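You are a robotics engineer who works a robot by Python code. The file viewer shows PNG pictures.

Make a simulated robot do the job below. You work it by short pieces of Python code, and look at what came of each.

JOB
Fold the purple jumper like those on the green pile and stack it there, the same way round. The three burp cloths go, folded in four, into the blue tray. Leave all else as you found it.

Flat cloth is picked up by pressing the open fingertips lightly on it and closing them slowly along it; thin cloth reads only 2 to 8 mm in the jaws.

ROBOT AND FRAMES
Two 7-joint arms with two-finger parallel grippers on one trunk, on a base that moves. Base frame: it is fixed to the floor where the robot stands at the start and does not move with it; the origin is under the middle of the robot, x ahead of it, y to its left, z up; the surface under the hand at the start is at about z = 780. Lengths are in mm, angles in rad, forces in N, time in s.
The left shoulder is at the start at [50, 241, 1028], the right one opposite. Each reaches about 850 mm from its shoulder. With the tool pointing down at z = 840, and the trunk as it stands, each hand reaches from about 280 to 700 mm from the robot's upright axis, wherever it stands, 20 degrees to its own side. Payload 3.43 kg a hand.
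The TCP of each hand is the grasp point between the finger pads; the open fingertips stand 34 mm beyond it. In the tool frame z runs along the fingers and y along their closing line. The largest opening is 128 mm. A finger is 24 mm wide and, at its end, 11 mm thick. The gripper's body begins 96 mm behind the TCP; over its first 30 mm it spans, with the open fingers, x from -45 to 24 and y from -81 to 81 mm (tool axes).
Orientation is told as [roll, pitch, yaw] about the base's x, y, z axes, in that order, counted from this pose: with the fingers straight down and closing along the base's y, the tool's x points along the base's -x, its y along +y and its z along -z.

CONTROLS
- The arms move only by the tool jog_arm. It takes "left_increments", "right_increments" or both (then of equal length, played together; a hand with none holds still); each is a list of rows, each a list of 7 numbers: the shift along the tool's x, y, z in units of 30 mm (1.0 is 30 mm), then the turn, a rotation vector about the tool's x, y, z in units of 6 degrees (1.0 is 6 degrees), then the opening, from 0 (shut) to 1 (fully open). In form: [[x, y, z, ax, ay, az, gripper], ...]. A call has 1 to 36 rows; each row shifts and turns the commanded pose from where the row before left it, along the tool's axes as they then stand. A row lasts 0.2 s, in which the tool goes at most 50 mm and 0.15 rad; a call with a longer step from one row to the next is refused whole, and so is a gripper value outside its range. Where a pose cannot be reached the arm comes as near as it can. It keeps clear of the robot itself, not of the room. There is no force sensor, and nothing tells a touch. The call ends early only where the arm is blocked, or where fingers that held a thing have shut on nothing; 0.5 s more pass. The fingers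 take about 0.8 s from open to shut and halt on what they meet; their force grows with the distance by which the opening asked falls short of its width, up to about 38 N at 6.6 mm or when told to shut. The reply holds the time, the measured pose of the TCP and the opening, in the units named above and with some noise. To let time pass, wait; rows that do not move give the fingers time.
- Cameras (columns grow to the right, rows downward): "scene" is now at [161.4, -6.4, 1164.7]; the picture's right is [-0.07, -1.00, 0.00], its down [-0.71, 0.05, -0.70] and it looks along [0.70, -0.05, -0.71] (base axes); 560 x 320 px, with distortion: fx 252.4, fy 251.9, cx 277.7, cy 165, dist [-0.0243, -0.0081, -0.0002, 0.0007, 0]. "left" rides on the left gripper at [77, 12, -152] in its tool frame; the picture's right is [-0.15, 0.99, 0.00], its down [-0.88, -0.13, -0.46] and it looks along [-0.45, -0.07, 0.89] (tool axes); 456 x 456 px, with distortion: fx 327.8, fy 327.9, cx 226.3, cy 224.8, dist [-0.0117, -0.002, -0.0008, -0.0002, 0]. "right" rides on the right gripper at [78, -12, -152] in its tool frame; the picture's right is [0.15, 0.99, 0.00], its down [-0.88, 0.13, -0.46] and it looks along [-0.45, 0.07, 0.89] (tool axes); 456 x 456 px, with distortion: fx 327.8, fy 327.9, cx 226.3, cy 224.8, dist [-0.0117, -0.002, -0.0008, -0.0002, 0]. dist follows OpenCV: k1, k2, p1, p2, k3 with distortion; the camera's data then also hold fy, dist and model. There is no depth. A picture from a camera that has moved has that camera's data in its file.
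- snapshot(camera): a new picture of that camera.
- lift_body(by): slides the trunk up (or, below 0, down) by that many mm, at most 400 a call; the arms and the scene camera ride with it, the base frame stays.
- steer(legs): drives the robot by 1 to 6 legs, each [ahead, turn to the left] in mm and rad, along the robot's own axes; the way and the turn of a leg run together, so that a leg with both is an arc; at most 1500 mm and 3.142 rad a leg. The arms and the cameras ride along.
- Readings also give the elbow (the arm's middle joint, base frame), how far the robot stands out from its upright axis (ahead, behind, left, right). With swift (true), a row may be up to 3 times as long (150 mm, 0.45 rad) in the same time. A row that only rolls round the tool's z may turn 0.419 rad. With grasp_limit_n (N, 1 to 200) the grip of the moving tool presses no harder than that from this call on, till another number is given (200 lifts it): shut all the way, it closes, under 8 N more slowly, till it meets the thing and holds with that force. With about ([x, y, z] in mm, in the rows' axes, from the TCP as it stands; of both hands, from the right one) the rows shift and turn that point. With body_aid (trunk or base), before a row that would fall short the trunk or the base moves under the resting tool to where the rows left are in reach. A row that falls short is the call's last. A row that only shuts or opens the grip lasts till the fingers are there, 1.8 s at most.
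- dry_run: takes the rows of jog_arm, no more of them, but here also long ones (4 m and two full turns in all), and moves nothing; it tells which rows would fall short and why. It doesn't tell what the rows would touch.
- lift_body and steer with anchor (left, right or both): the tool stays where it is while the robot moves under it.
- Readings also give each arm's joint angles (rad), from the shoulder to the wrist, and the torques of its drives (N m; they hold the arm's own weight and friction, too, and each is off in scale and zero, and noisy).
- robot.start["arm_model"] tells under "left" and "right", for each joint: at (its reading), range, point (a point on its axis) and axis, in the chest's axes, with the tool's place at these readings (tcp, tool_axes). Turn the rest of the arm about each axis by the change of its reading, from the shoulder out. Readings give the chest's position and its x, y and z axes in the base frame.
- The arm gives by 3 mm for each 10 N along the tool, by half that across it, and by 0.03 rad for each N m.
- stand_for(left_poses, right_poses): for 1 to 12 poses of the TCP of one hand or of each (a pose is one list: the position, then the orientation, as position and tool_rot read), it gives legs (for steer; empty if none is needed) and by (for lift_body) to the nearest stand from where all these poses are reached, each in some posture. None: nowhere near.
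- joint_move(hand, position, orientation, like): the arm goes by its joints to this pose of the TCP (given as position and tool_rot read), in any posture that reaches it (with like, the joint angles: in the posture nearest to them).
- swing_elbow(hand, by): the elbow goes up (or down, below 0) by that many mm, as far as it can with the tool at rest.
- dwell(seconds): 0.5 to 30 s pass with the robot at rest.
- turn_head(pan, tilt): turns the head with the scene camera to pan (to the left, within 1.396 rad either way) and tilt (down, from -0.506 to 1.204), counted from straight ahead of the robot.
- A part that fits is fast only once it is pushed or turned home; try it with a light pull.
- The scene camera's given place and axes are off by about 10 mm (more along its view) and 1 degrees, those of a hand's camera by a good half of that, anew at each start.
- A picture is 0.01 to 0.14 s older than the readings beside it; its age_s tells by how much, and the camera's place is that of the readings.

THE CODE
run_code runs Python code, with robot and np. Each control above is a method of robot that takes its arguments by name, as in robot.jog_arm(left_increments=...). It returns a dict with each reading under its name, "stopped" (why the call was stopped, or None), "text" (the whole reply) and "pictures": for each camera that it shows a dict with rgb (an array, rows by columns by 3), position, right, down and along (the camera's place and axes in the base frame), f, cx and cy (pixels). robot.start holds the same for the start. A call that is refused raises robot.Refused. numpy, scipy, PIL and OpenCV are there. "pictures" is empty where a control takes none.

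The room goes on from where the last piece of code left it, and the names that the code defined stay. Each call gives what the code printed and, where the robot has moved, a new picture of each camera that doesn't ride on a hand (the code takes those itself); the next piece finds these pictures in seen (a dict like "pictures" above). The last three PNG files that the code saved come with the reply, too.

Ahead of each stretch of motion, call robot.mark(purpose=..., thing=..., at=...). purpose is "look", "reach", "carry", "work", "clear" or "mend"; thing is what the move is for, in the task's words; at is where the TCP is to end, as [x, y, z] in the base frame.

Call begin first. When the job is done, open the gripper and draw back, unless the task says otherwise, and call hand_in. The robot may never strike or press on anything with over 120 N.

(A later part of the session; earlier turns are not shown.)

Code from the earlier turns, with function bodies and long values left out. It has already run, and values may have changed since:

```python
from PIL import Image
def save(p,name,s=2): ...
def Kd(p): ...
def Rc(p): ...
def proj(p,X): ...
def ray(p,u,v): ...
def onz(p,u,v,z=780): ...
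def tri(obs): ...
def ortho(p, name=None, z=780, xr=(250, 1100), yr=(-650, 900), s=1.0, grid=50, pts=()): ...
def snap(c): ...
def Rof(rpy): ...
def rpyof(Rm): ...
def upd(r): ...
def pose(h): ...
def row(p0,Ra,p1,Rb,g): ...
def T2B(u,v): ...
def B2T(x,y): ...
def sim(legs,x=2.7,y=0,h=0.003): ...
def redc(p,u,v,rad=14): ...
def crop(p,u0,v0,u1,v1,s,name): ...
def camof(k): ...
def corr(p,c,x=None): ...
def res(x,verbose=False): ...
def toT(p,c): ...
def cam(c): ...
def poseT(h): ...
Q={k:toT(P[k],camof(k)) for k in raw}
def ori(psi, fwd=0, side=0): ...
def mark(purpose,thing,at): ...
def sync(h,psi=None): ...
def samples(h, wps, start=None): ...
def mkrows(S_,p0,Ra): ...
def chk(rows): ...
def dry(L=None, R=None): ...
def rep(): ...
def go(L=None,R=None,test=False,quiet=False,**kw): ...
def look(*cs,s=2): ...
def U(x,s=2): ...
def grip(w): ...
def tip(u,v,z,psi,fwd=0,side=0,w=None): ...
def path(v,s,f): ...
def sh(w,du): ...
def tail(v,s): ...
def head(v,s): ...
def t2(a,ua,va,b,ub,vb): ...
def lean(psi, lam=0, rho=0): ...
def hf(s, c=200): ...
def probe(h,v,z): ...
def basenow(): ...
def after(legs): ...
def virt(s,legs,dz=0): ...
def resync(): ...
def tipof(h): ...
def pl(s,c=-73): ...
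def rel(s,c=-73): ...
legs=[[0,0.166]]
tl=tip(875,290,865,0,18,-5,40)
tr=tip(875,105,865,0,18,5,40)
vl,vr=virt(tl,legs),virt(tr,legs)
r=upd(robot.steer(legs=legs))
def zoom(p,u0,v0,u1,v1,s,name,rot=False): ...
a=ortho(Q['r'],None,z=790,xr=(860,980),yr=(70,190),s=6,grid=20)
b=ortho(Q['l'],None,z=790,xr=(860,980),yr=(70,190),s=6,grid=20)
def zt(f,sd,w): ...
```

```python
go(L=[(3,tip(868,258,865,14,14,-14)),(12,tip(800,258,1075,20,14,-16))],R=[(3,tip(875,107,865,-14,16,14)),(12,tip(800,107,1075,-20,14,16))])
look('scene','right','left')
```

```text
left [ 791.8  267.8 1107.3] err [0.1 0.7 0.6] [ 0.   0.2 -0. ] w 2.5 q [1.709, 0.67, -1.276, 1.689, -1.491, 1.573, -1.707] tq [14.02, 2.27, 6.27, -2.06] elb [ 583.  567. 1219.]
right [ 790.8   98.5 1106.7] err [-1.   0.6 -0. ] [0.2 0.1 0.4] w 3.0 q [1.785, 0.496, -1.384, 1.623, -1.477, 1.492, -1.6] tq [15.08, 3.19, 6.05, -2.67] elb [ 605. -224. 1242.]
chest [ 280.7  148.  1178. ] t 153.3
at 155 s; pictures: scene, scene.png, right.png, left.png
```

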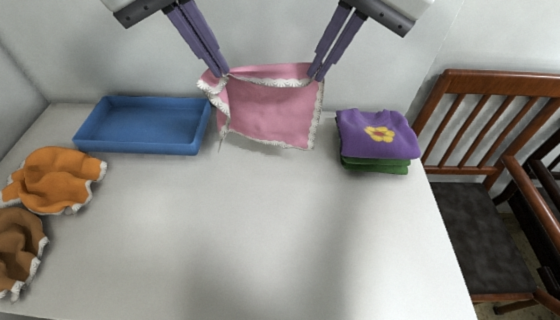

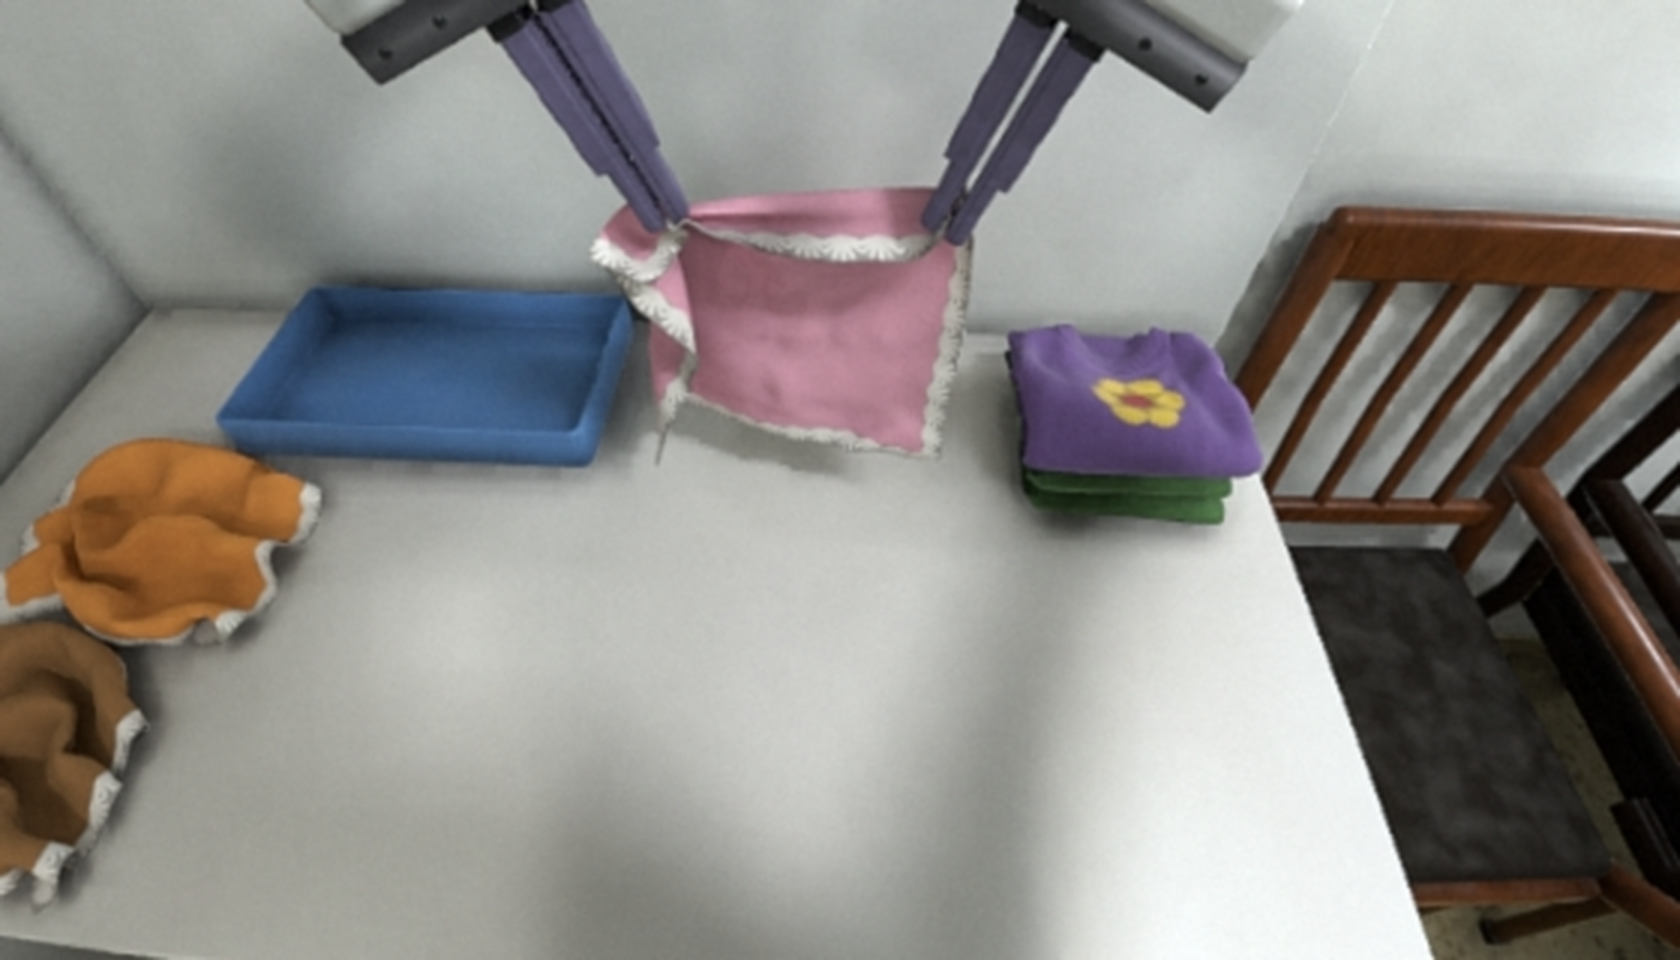

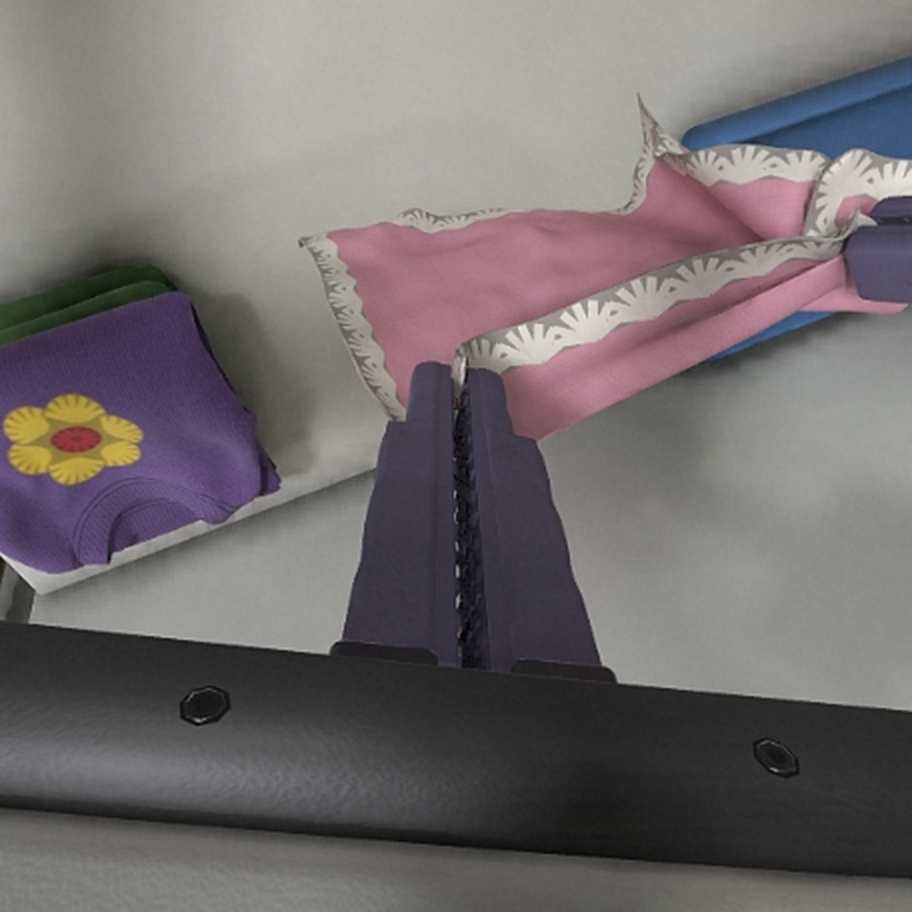

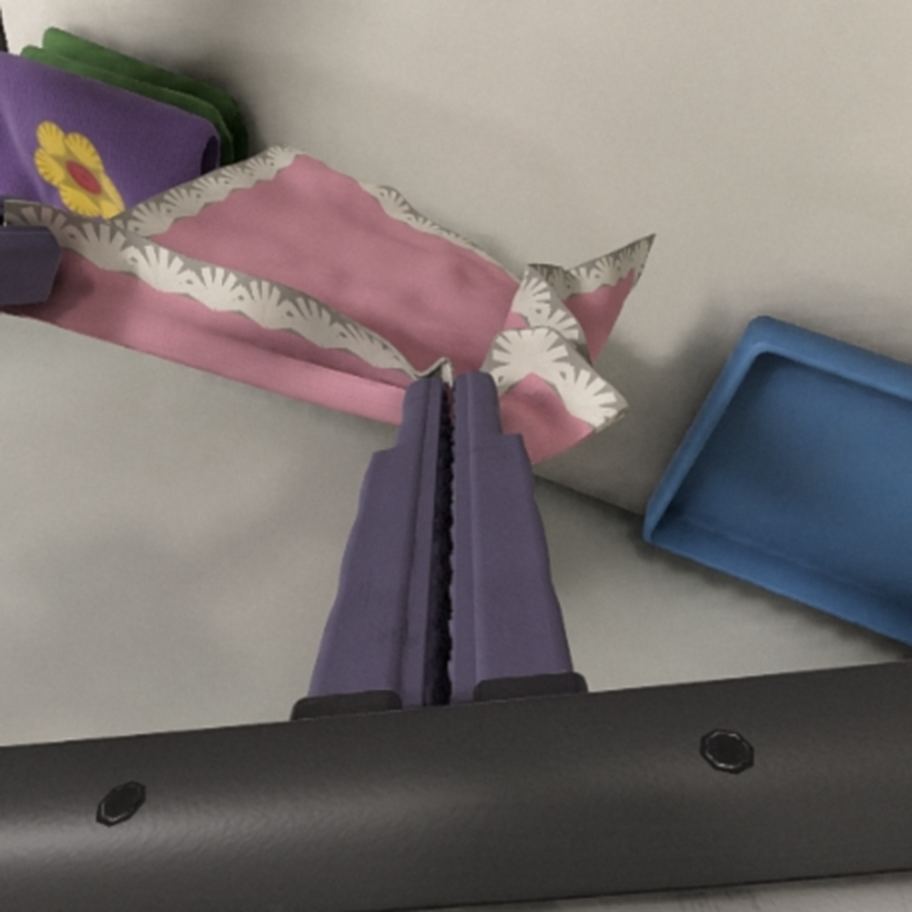

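```python
def t3(s,r,l):
    X,e=tri([(Q[k],U(p[0],f),U(p[1],f)) for k,p,f in(('s',s,3),('r',r,2),('l',l,2)) if p]); print(X.round(1),e); return X
A=t3((940,455),(300,240),(275,147)); B=t3((658,465),(638,93),(654,235)); C=t3((680,395),(622,212),None)
print(tipof('left'),tipof('right'),np.linalg.norm(A-tipof('right')),np.linalg.norm(B-tipof('left')),np.linalg.norm(A-B))
```

```text
[809.9  84.8 879.6] [array([ 1.2, -1.8]), array([0.1, 1.5]), array([ 3.9, -3.8])]
[797.6 301.  863.4] [array([-0.2, -0.2]), array([0. , 2.9]), array([ 1.3, -3.2])]
[863.7 290.8 867.6] [array([1.5, 1.4]), array([3.5, 1.1])]
[ 799.95611735  258.70720739 1075.56414779] [ 798.89468811  107.72687091 1075.01030842] 197.03552070735842 216.32789595983667 217.1665717076459
at 155 s; pictures: none, as the robot has not moved
```

```python
def two(pts,half=75.5):
    # pts: (n,u,centre v,z,psi,fwd,side lean)
    return dict(L=[(n,tip(u,c+half,z,ps,f,-sd)) for n,u,c,z,ps,f,sd in pts],R=[(n,tip(u,c-half,z,-ps,f,sd)) for n,u,c,z,ps,f,sd in pts])
mark('work','lay the pink burp cloth flat',tip(575,200,795,15,-3,-14)[:3])
pts=[(5,805,208,1000,20,14,16),(3,797,185,975,20,13,16),(3,768,155,942,20,11,16),(4,705,138,885,18,6,16),(5,630,130,828,16,0,15),(4,578,127,795,15,-4,14)]
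go(**two(pts))
look('scene','right','left'); ortho(Q['s'],'o1.png',z=785,xr=(480,870),yr=(-50,400),s=2.5);
```

```text
left [581.2 211.5 828.4] err [0.8 0.8 0.5] [-0.2 -0.3  0.1] w 2.2 q [1.211, 0.675, -1.641, 2.19, -1.895, 1.253, -1.361] tq [10.5, 2.89, 5.97, 1.2] elb [ 568.  567. 1086.]
right [580.6  43.5 826.9] err [ 0.2  0.2 -1. ] [ 0.3 -0.2  0.1] w 3.0 q [1.295, 0.817, -1.74, 2.238, -1.854, 1.164, -1.45] tq [10.88, 3.12, 4.93, 1.03] elb [ 547. -306. 1112.]
chest [ 280.7  148.1 1177.1] t 161.2
at 161 s; pictures: scene, right.png, left.png, o1.png
```

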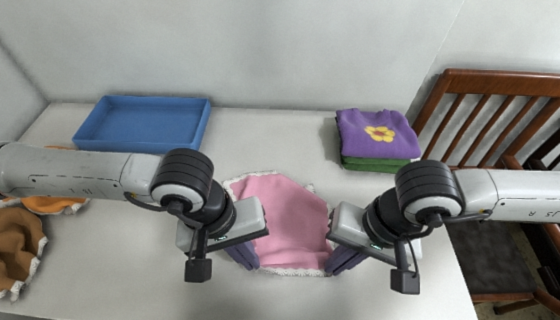

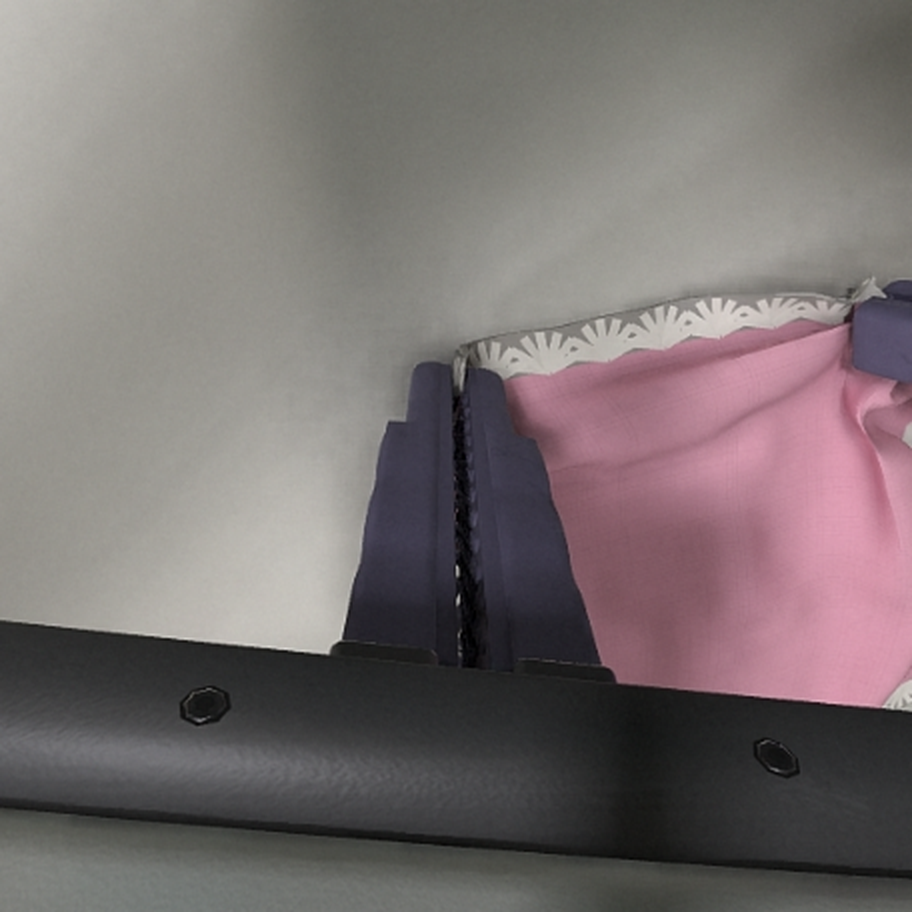

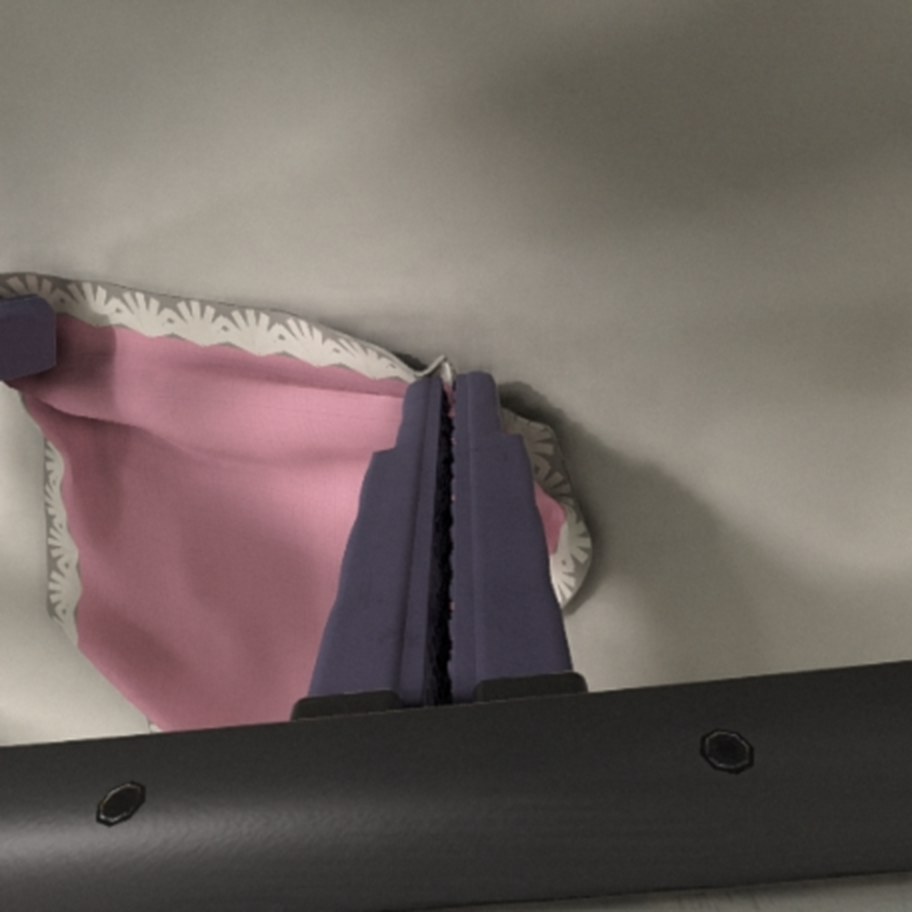

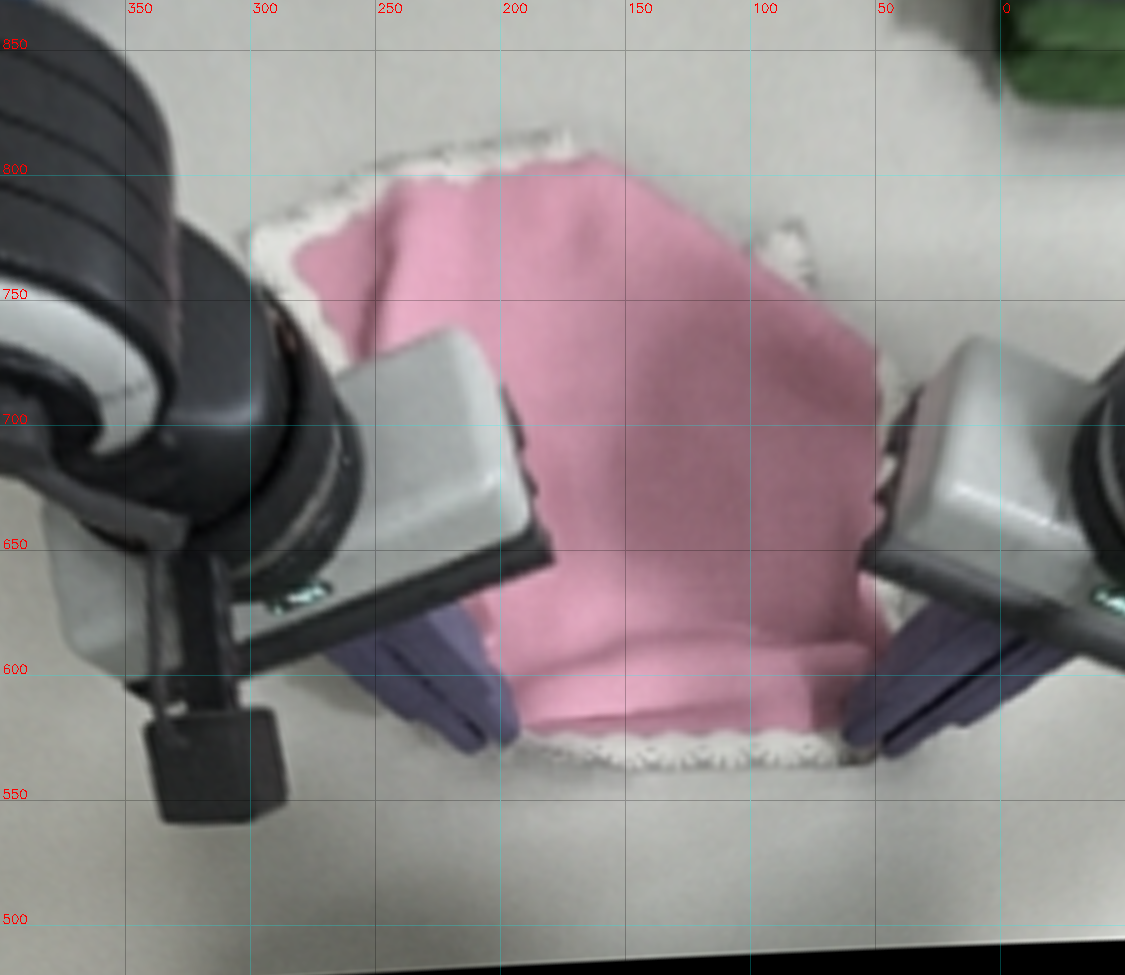

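```python
mark('reach','the near left corner of the pink burp cloth',tip(590,250,850,15,-4,-5)[:3])
go(L=[(3,tip(578,207,799,15,-4,-14,24)),(6,tip(600,250,860,15,-4,-6,40))])
look('scene','left'); ortho(Q['l'],'o1.png',z=788,xr=(520,720),yr=(130,330),s=4.5,grid=20);
```

```text
left [602.3 254.  893.7] err [-0.1  0.5 -0. ] [-0.1  0.1  0.1] w 37.8 q [1.386, 0.712, -1.553, 2.201, -1.665, 1.47, -1.398] tq [10.43, 2.34, 6.41, 0.43] elb [ 575.  576. 1132.]
right [580.7  43.2 826.9] err [ 0.4 -0.1 -1. ] [ 0.3 -0.2 -0.1] w 3.0 q [1.295, 0.817, -1.74, 2.238, -1.854, 1.166, -1.449] tq [10.75, 3.06, 5.11, 1.16] elb [ 547. -306. 1112.]
chest [ 280.7  148.1 1177.1] t 164.4
at 164 s; pictures: scene, scene.png, left.png, o1.png
```

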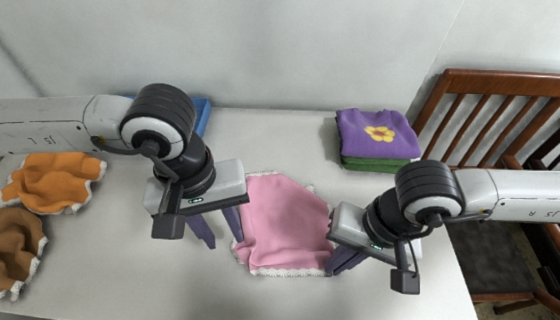

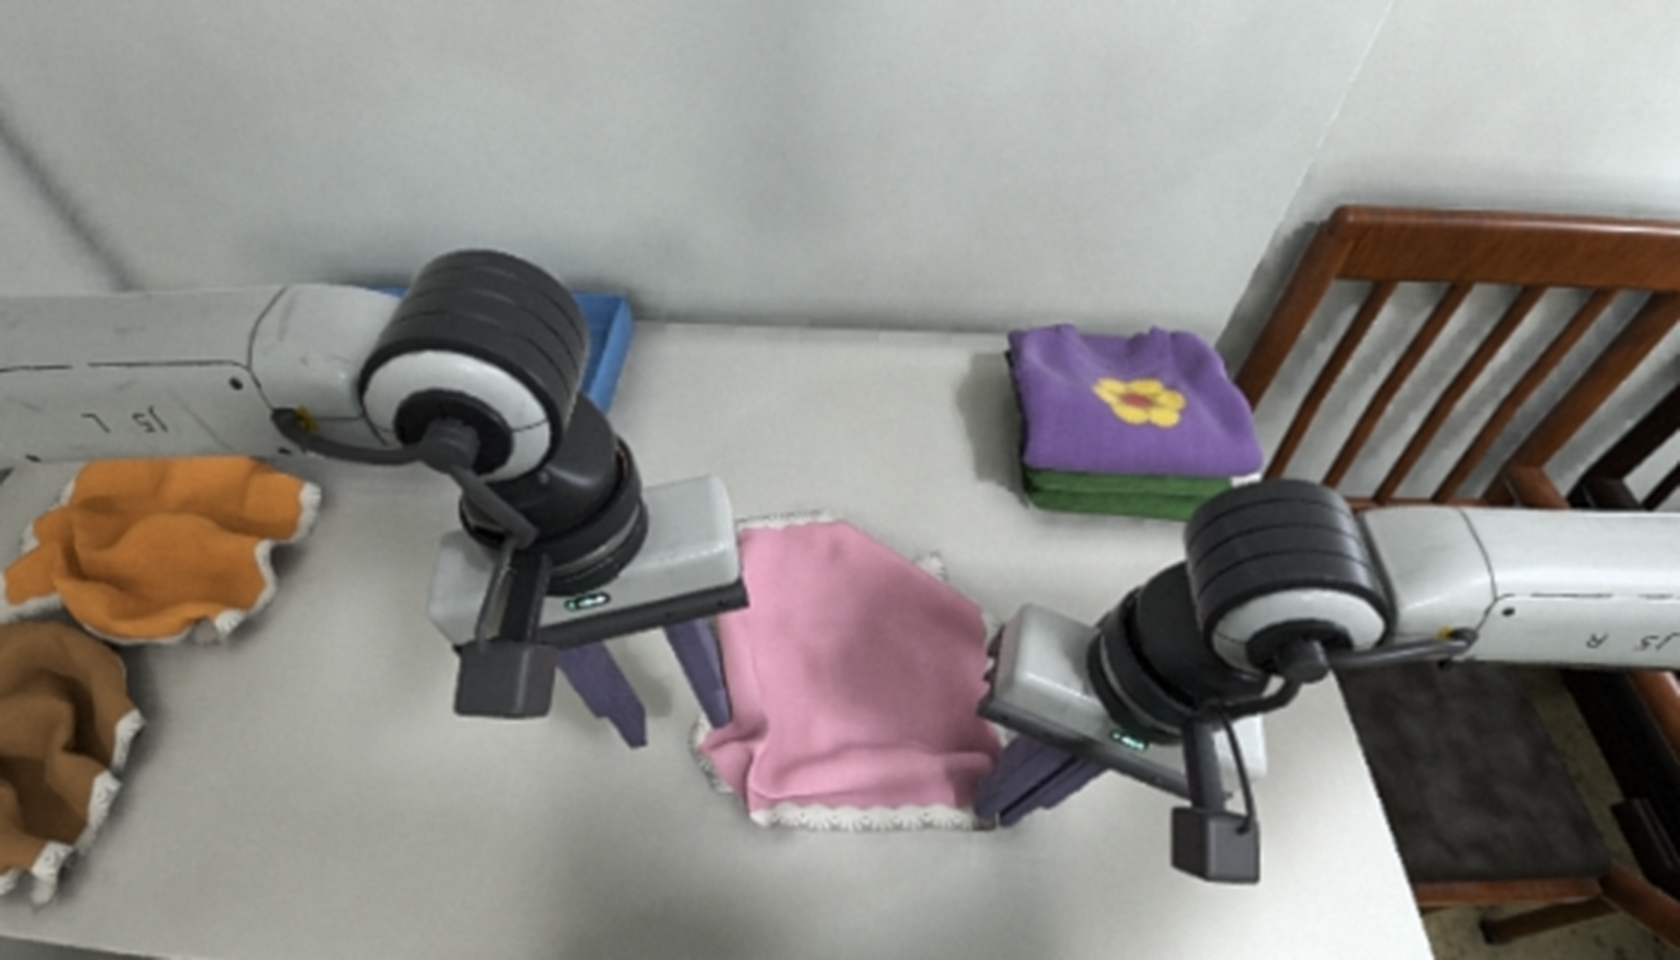

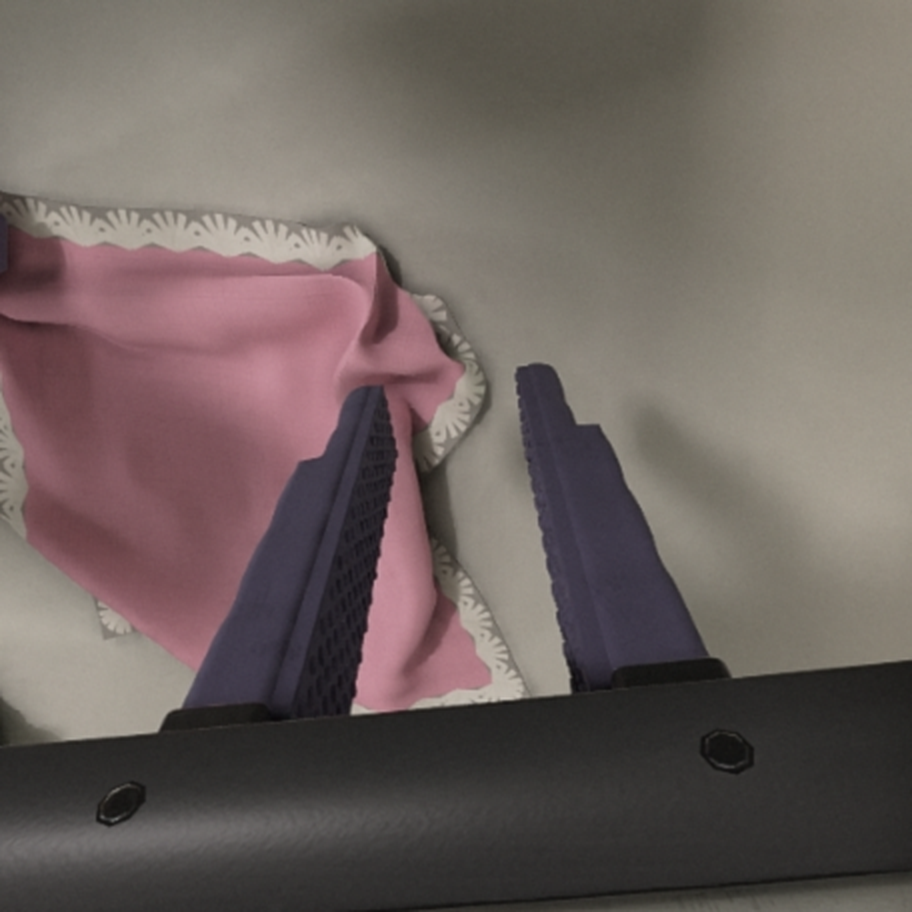

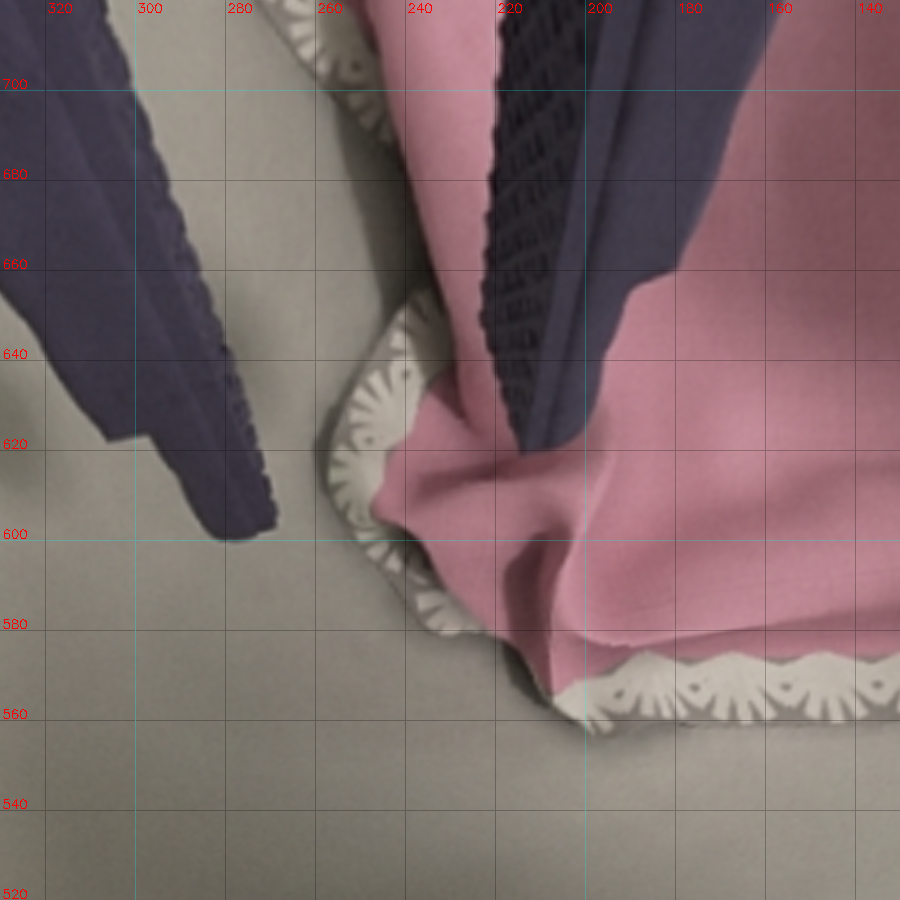

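```python
mark('work','lay the pink burp cloth flat',tip(545,55,795,-15,-8,12)[:3])
go(R=[(4,tip(545,55,795,-15,-8,12))],L=[(4,tip(650,275,868,15,0,-4,40))],quiet=True)
mark('reach','the far corners of the pink burp cloth',tip(760,290,840,15,0,0)[:3])
go(R=[(3,tip(545,52,800,-15,-8,12,26)),(3,tip(560,45,845,-15,-6,10,34)),(9,tip(755,70,850,-25,0,3,36))],L=[(10,tip(755,295,850,15,0,0,36))])
look('scene','right','left'); ortho(Q['s'],'o1.png',z=785,xr=(480,870),yr=(-50,400),s=2.5);
```

```text
left [755.  295.4 884. ] err [-0.   0.4  0. ] [-0.1  0.1 -0.1] w 37.8 q [1.438, 0.607, -1.578, 1.674, -1.684, 1.499, -1.81] tq [13.68, 1.99, 7.34, -0.18] elb [ 594.  550. 1143.]
right [755.3  68.4 883.3] err [ 0.3  0.2 -0.7] [-0.1 -0.   0.2] w 36.0 q [1.485, 0.445, -1.644, 1.597, -1.63, 1.417, -1.552] tq [15.37, 2.63, 6.15, -0.31] elb [ 618. -208. 1153.]
chest [ 280.5  147.9 1178.5] t 169.3
at 169 s; pictures: scene, right.png, left.png, o1.png
```

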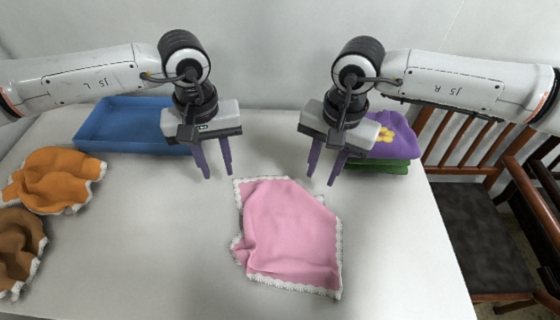

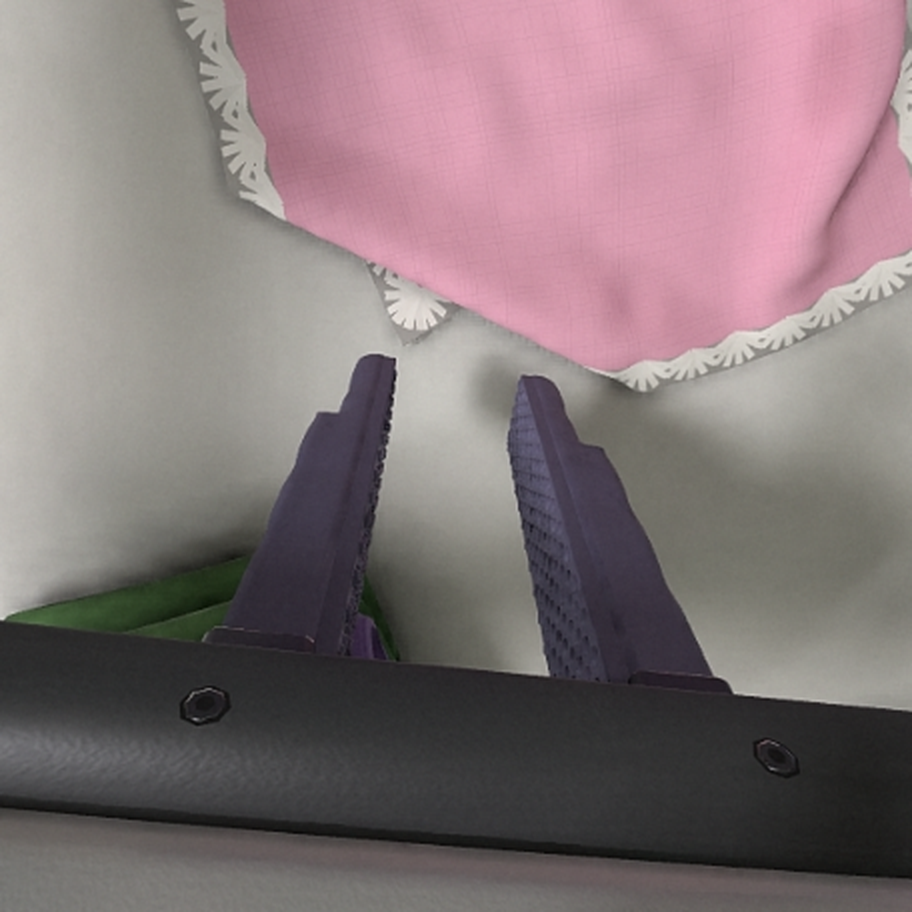

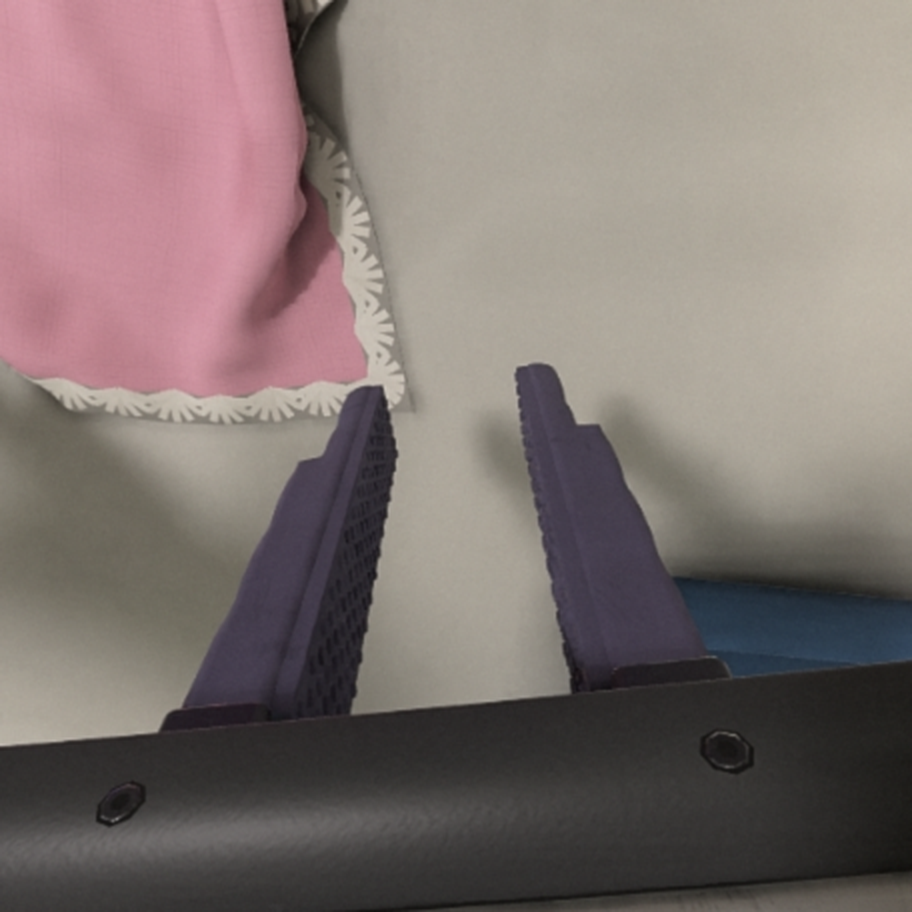

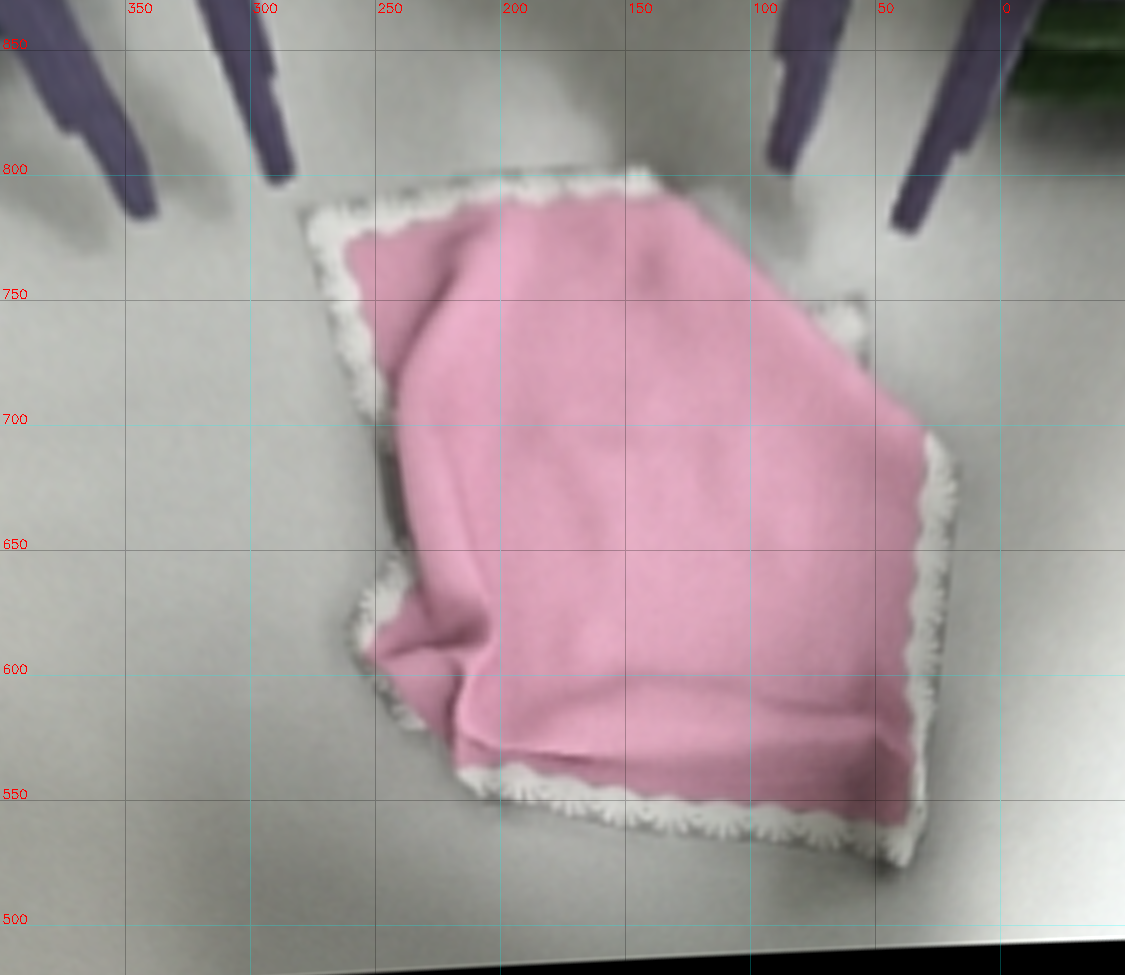

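```python
a=ortho(Q['l'],None,z=783,xr=(700,820),yr=(200,320),s=6,grid=20); b=ortho(Q['r'],None,z=783,xr=(680,800),yr=(10,130),s=6,grid=20)
Image.fromarray(np.hstack([a,b])).save('a.png')
print(onz(Q['l'],U(414),U(412),783),onz(Q['r'],U(404),U(345),783))
t2('s',941,571,'r',404,345)
```

```text
[786.82448162 281.18651382 783.        ] [753.42902096  53.73652602 783.        ]
[746.5  68.6 809.5] [array([5.2, 0.4]), array([16.1, -3.8])]
at 169 s; pictures: a.png
```

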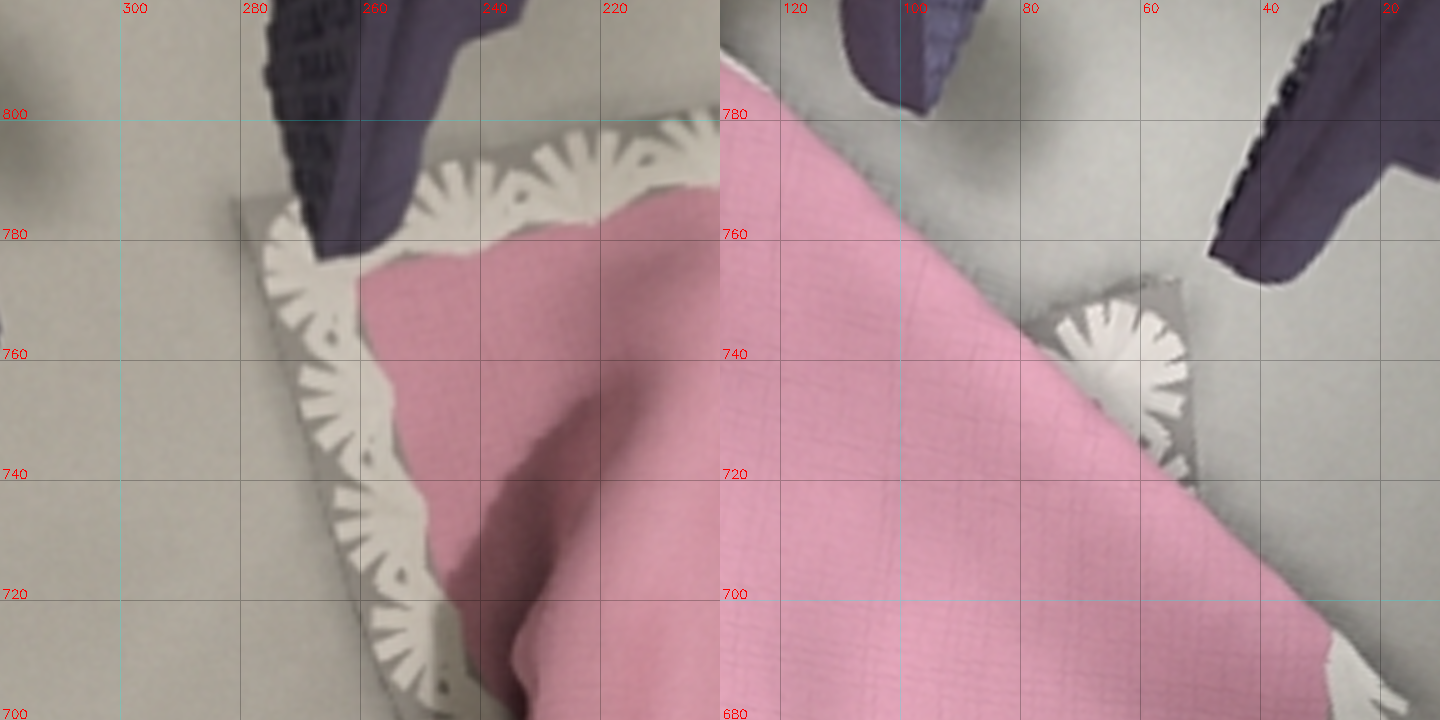

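```python
go(L=[(5,tip(772,258,808,13,0,0,34)),(3,tip(773,256,780.8,13,0,0,34))],R=[(5,tip(746,60,808,-41,0,0,25)),(3,tip(744,61,780.8,-41,0,0,25))])
go(L=[(5,tip(773,255,780.8,13,0,0,0))],R=[(5,tip(744.5,60.5,780.8,-41,0,0,0))])
mark('work','spread the pink burp cloth by its far corners',tip(770,270,1070,0,10,-10)[:3])
go(L=[(4,tip(773,255,830,11,2,-4))],R=[(4,tip(752,55,830,-41,2,4))])
look('scene','right','left')
```

```text
left [772.6 256.5 815.6] err [-0.4  0.5  0.8] [-0.1 -0.1 -0.1] w 34.8 q [1.333, 0.443, -1.634, 1.475, -1.773, 1.388, -1.857] tq [12.77, 1.86, 5.93, 0.36] elb [ 611.  504. 1109.]
right [744.4  60.7 816. ] err [ 0.4 -0.3  1.2] [-0.1 -0.1 -0.2] w 24.5 q [1.382, 0.419, -1.719, 1.571, -1.751, 1.351, -1.239] tq [13.23, 1.29, 4.98, -0.22] elb [ 616. -201. 1121.]
chest [ 280.1  148.  1178.7] t 171.2
left [772.8 255.6 815.7] err [-0.2  0.6  0.9] [ 0.2  0.  -0.2] w 2.2 q [1.335, 0.436, -1.634, 1.47, -1.772, 1.393, -1.859] tq [13.6, 1.22, 5.84, -0.14] elb [ 612.  502. 1109.]
right [744.6  60.8 816.1] err [0.1 0.3 1.3] [-0.  -0.2 -0.1] w 0.0 q [1.382, 0.421, -1.719, 1.573, -1.751, 1.349, -1.239] tq [13.43, 2.39, 4.71, -0.46] elb [ 615. -202. 1121.]
chest [ 280.1  148.1 1178.5] t 174.6
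left [771.9 257.5 863.6] err [ 0.1  0.1 -0.3] [0.2 0.  0.2] w 2.2 q [1.393, 0.524, -1.574, 1.593, -1.728, 1.408, -1.866] tq [14.47, 0.95, 7.2, 0.15] elb [ 605.  527. 1129.]
right [750.4  52.7 862.8] err [-0.4  0.  -1.1] [-0.2  0.  -0.1] w 0.0 q [1.461, 0.511, -1.677, 1.669, -1.689, 1.347, -1.253] tq [15.26, 2.83, 6.55, 0.03] elb [ 608. -228. 1145.]
chest [ 280.9  148.1 1178.1] t 175.9
at 176 s; pictures: scene, scene.png, right.png, left.png
```

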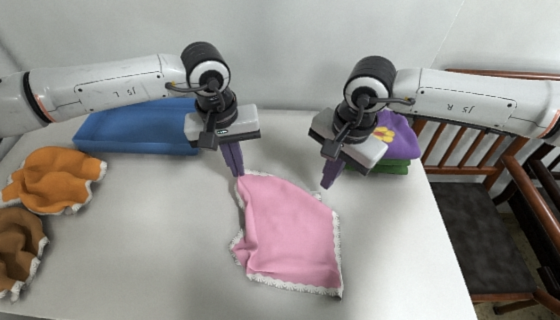

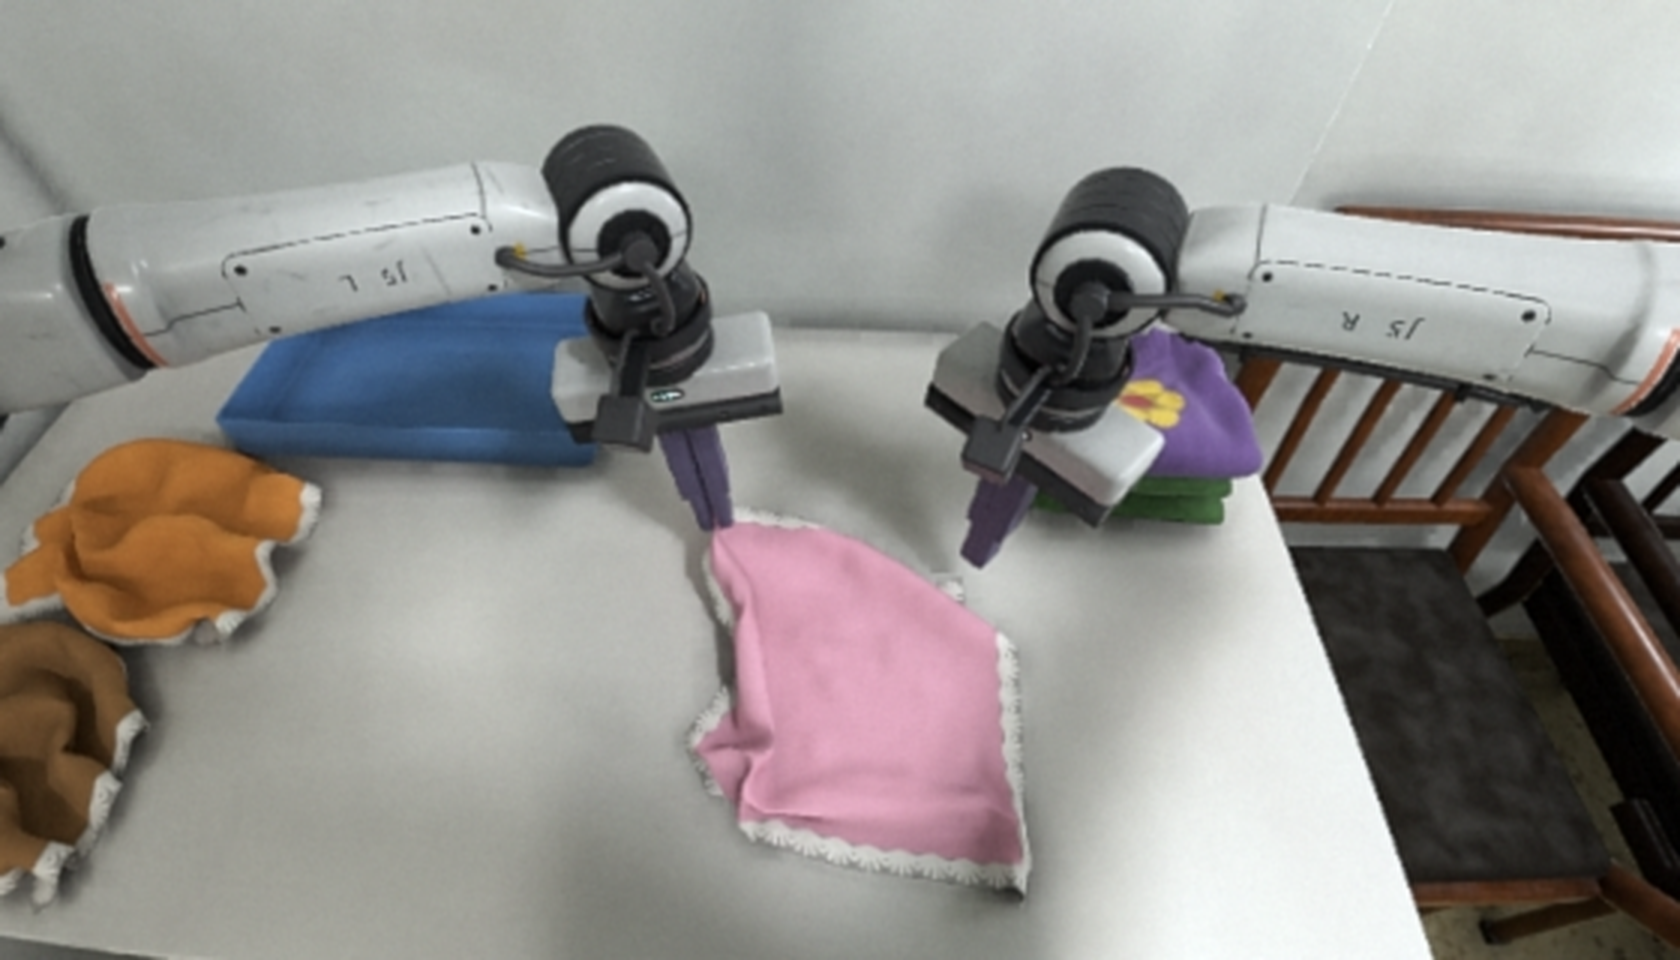

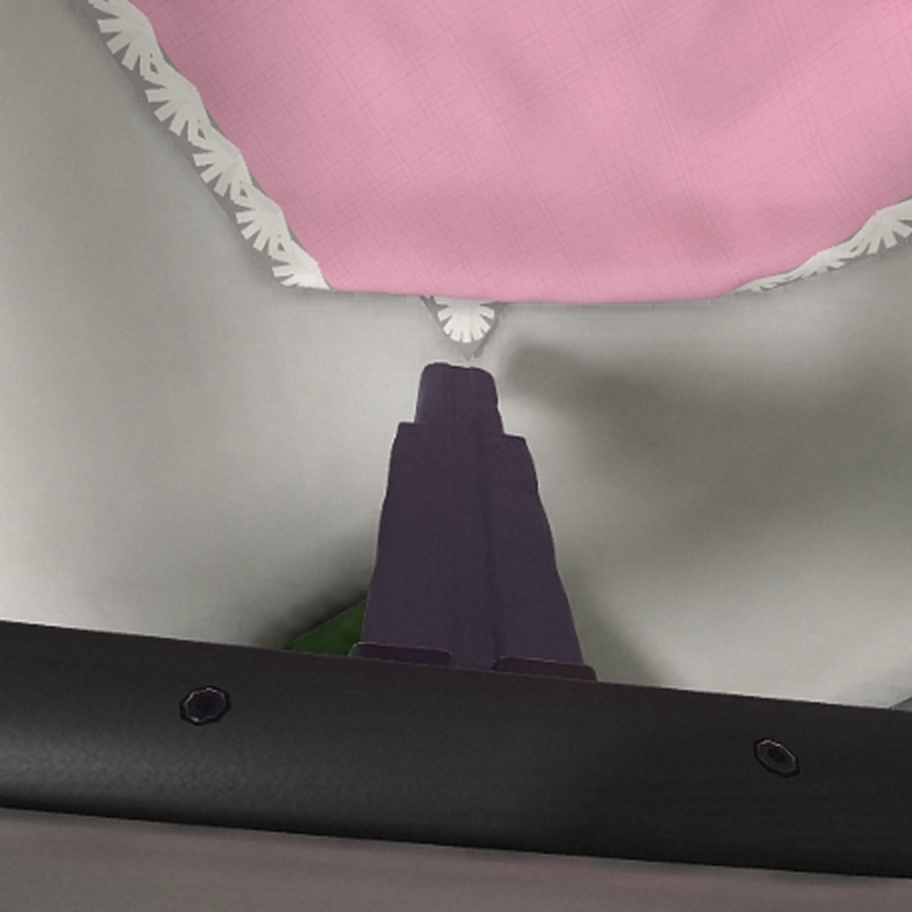

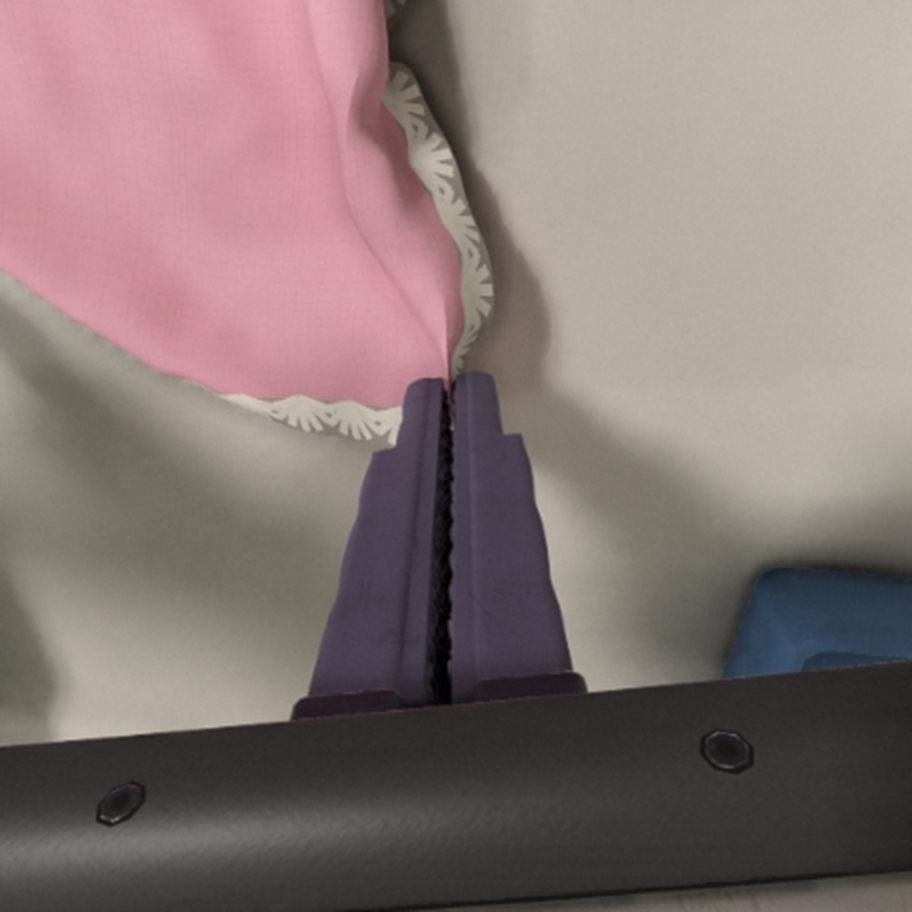

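```python
mark('mend','the far right corner of the pink burp cloth',tip(745,60,781,-41,0,0)[:3])
go(R=[(5,tip(745,60,781.3,-41,0,0,0))],quiet=True)
go(L=[(5,tip(780,283,838,8,2,-4))])
look('scene','right'); ortho(Q['r'],'a.png',z=783,xr=(660,820),yr=(0,160),s=5,grid=20);
```

```text
left [778.6 286.  871.4] err [-0.2  0.6 -0.5] [-0.1 -0.2  0.3] w 2.2 q [1.403, 0.595, -1.562, 1.604, -1.709, 1.408, -1.983] tq [14.15, 2.12, 6.97, 0.34] elb [ 595.  547. 1134.]
right [745.3  60.3 816.1] err [0.3 0.3 0.8] [ 0.  -0.2 -0.2] w 0.0 q [1.395, 0.419, -1.731, 1.571, -1.738, 1.34, -1.239] tq [13.55, 1.97, 4.98, 0.01] elb [ 616. -202. 1124.]
chest [ 280.5  148.  1178.1] t 178.6
at 179 s; pictures: scene, scene.png, right.png, a.png
```

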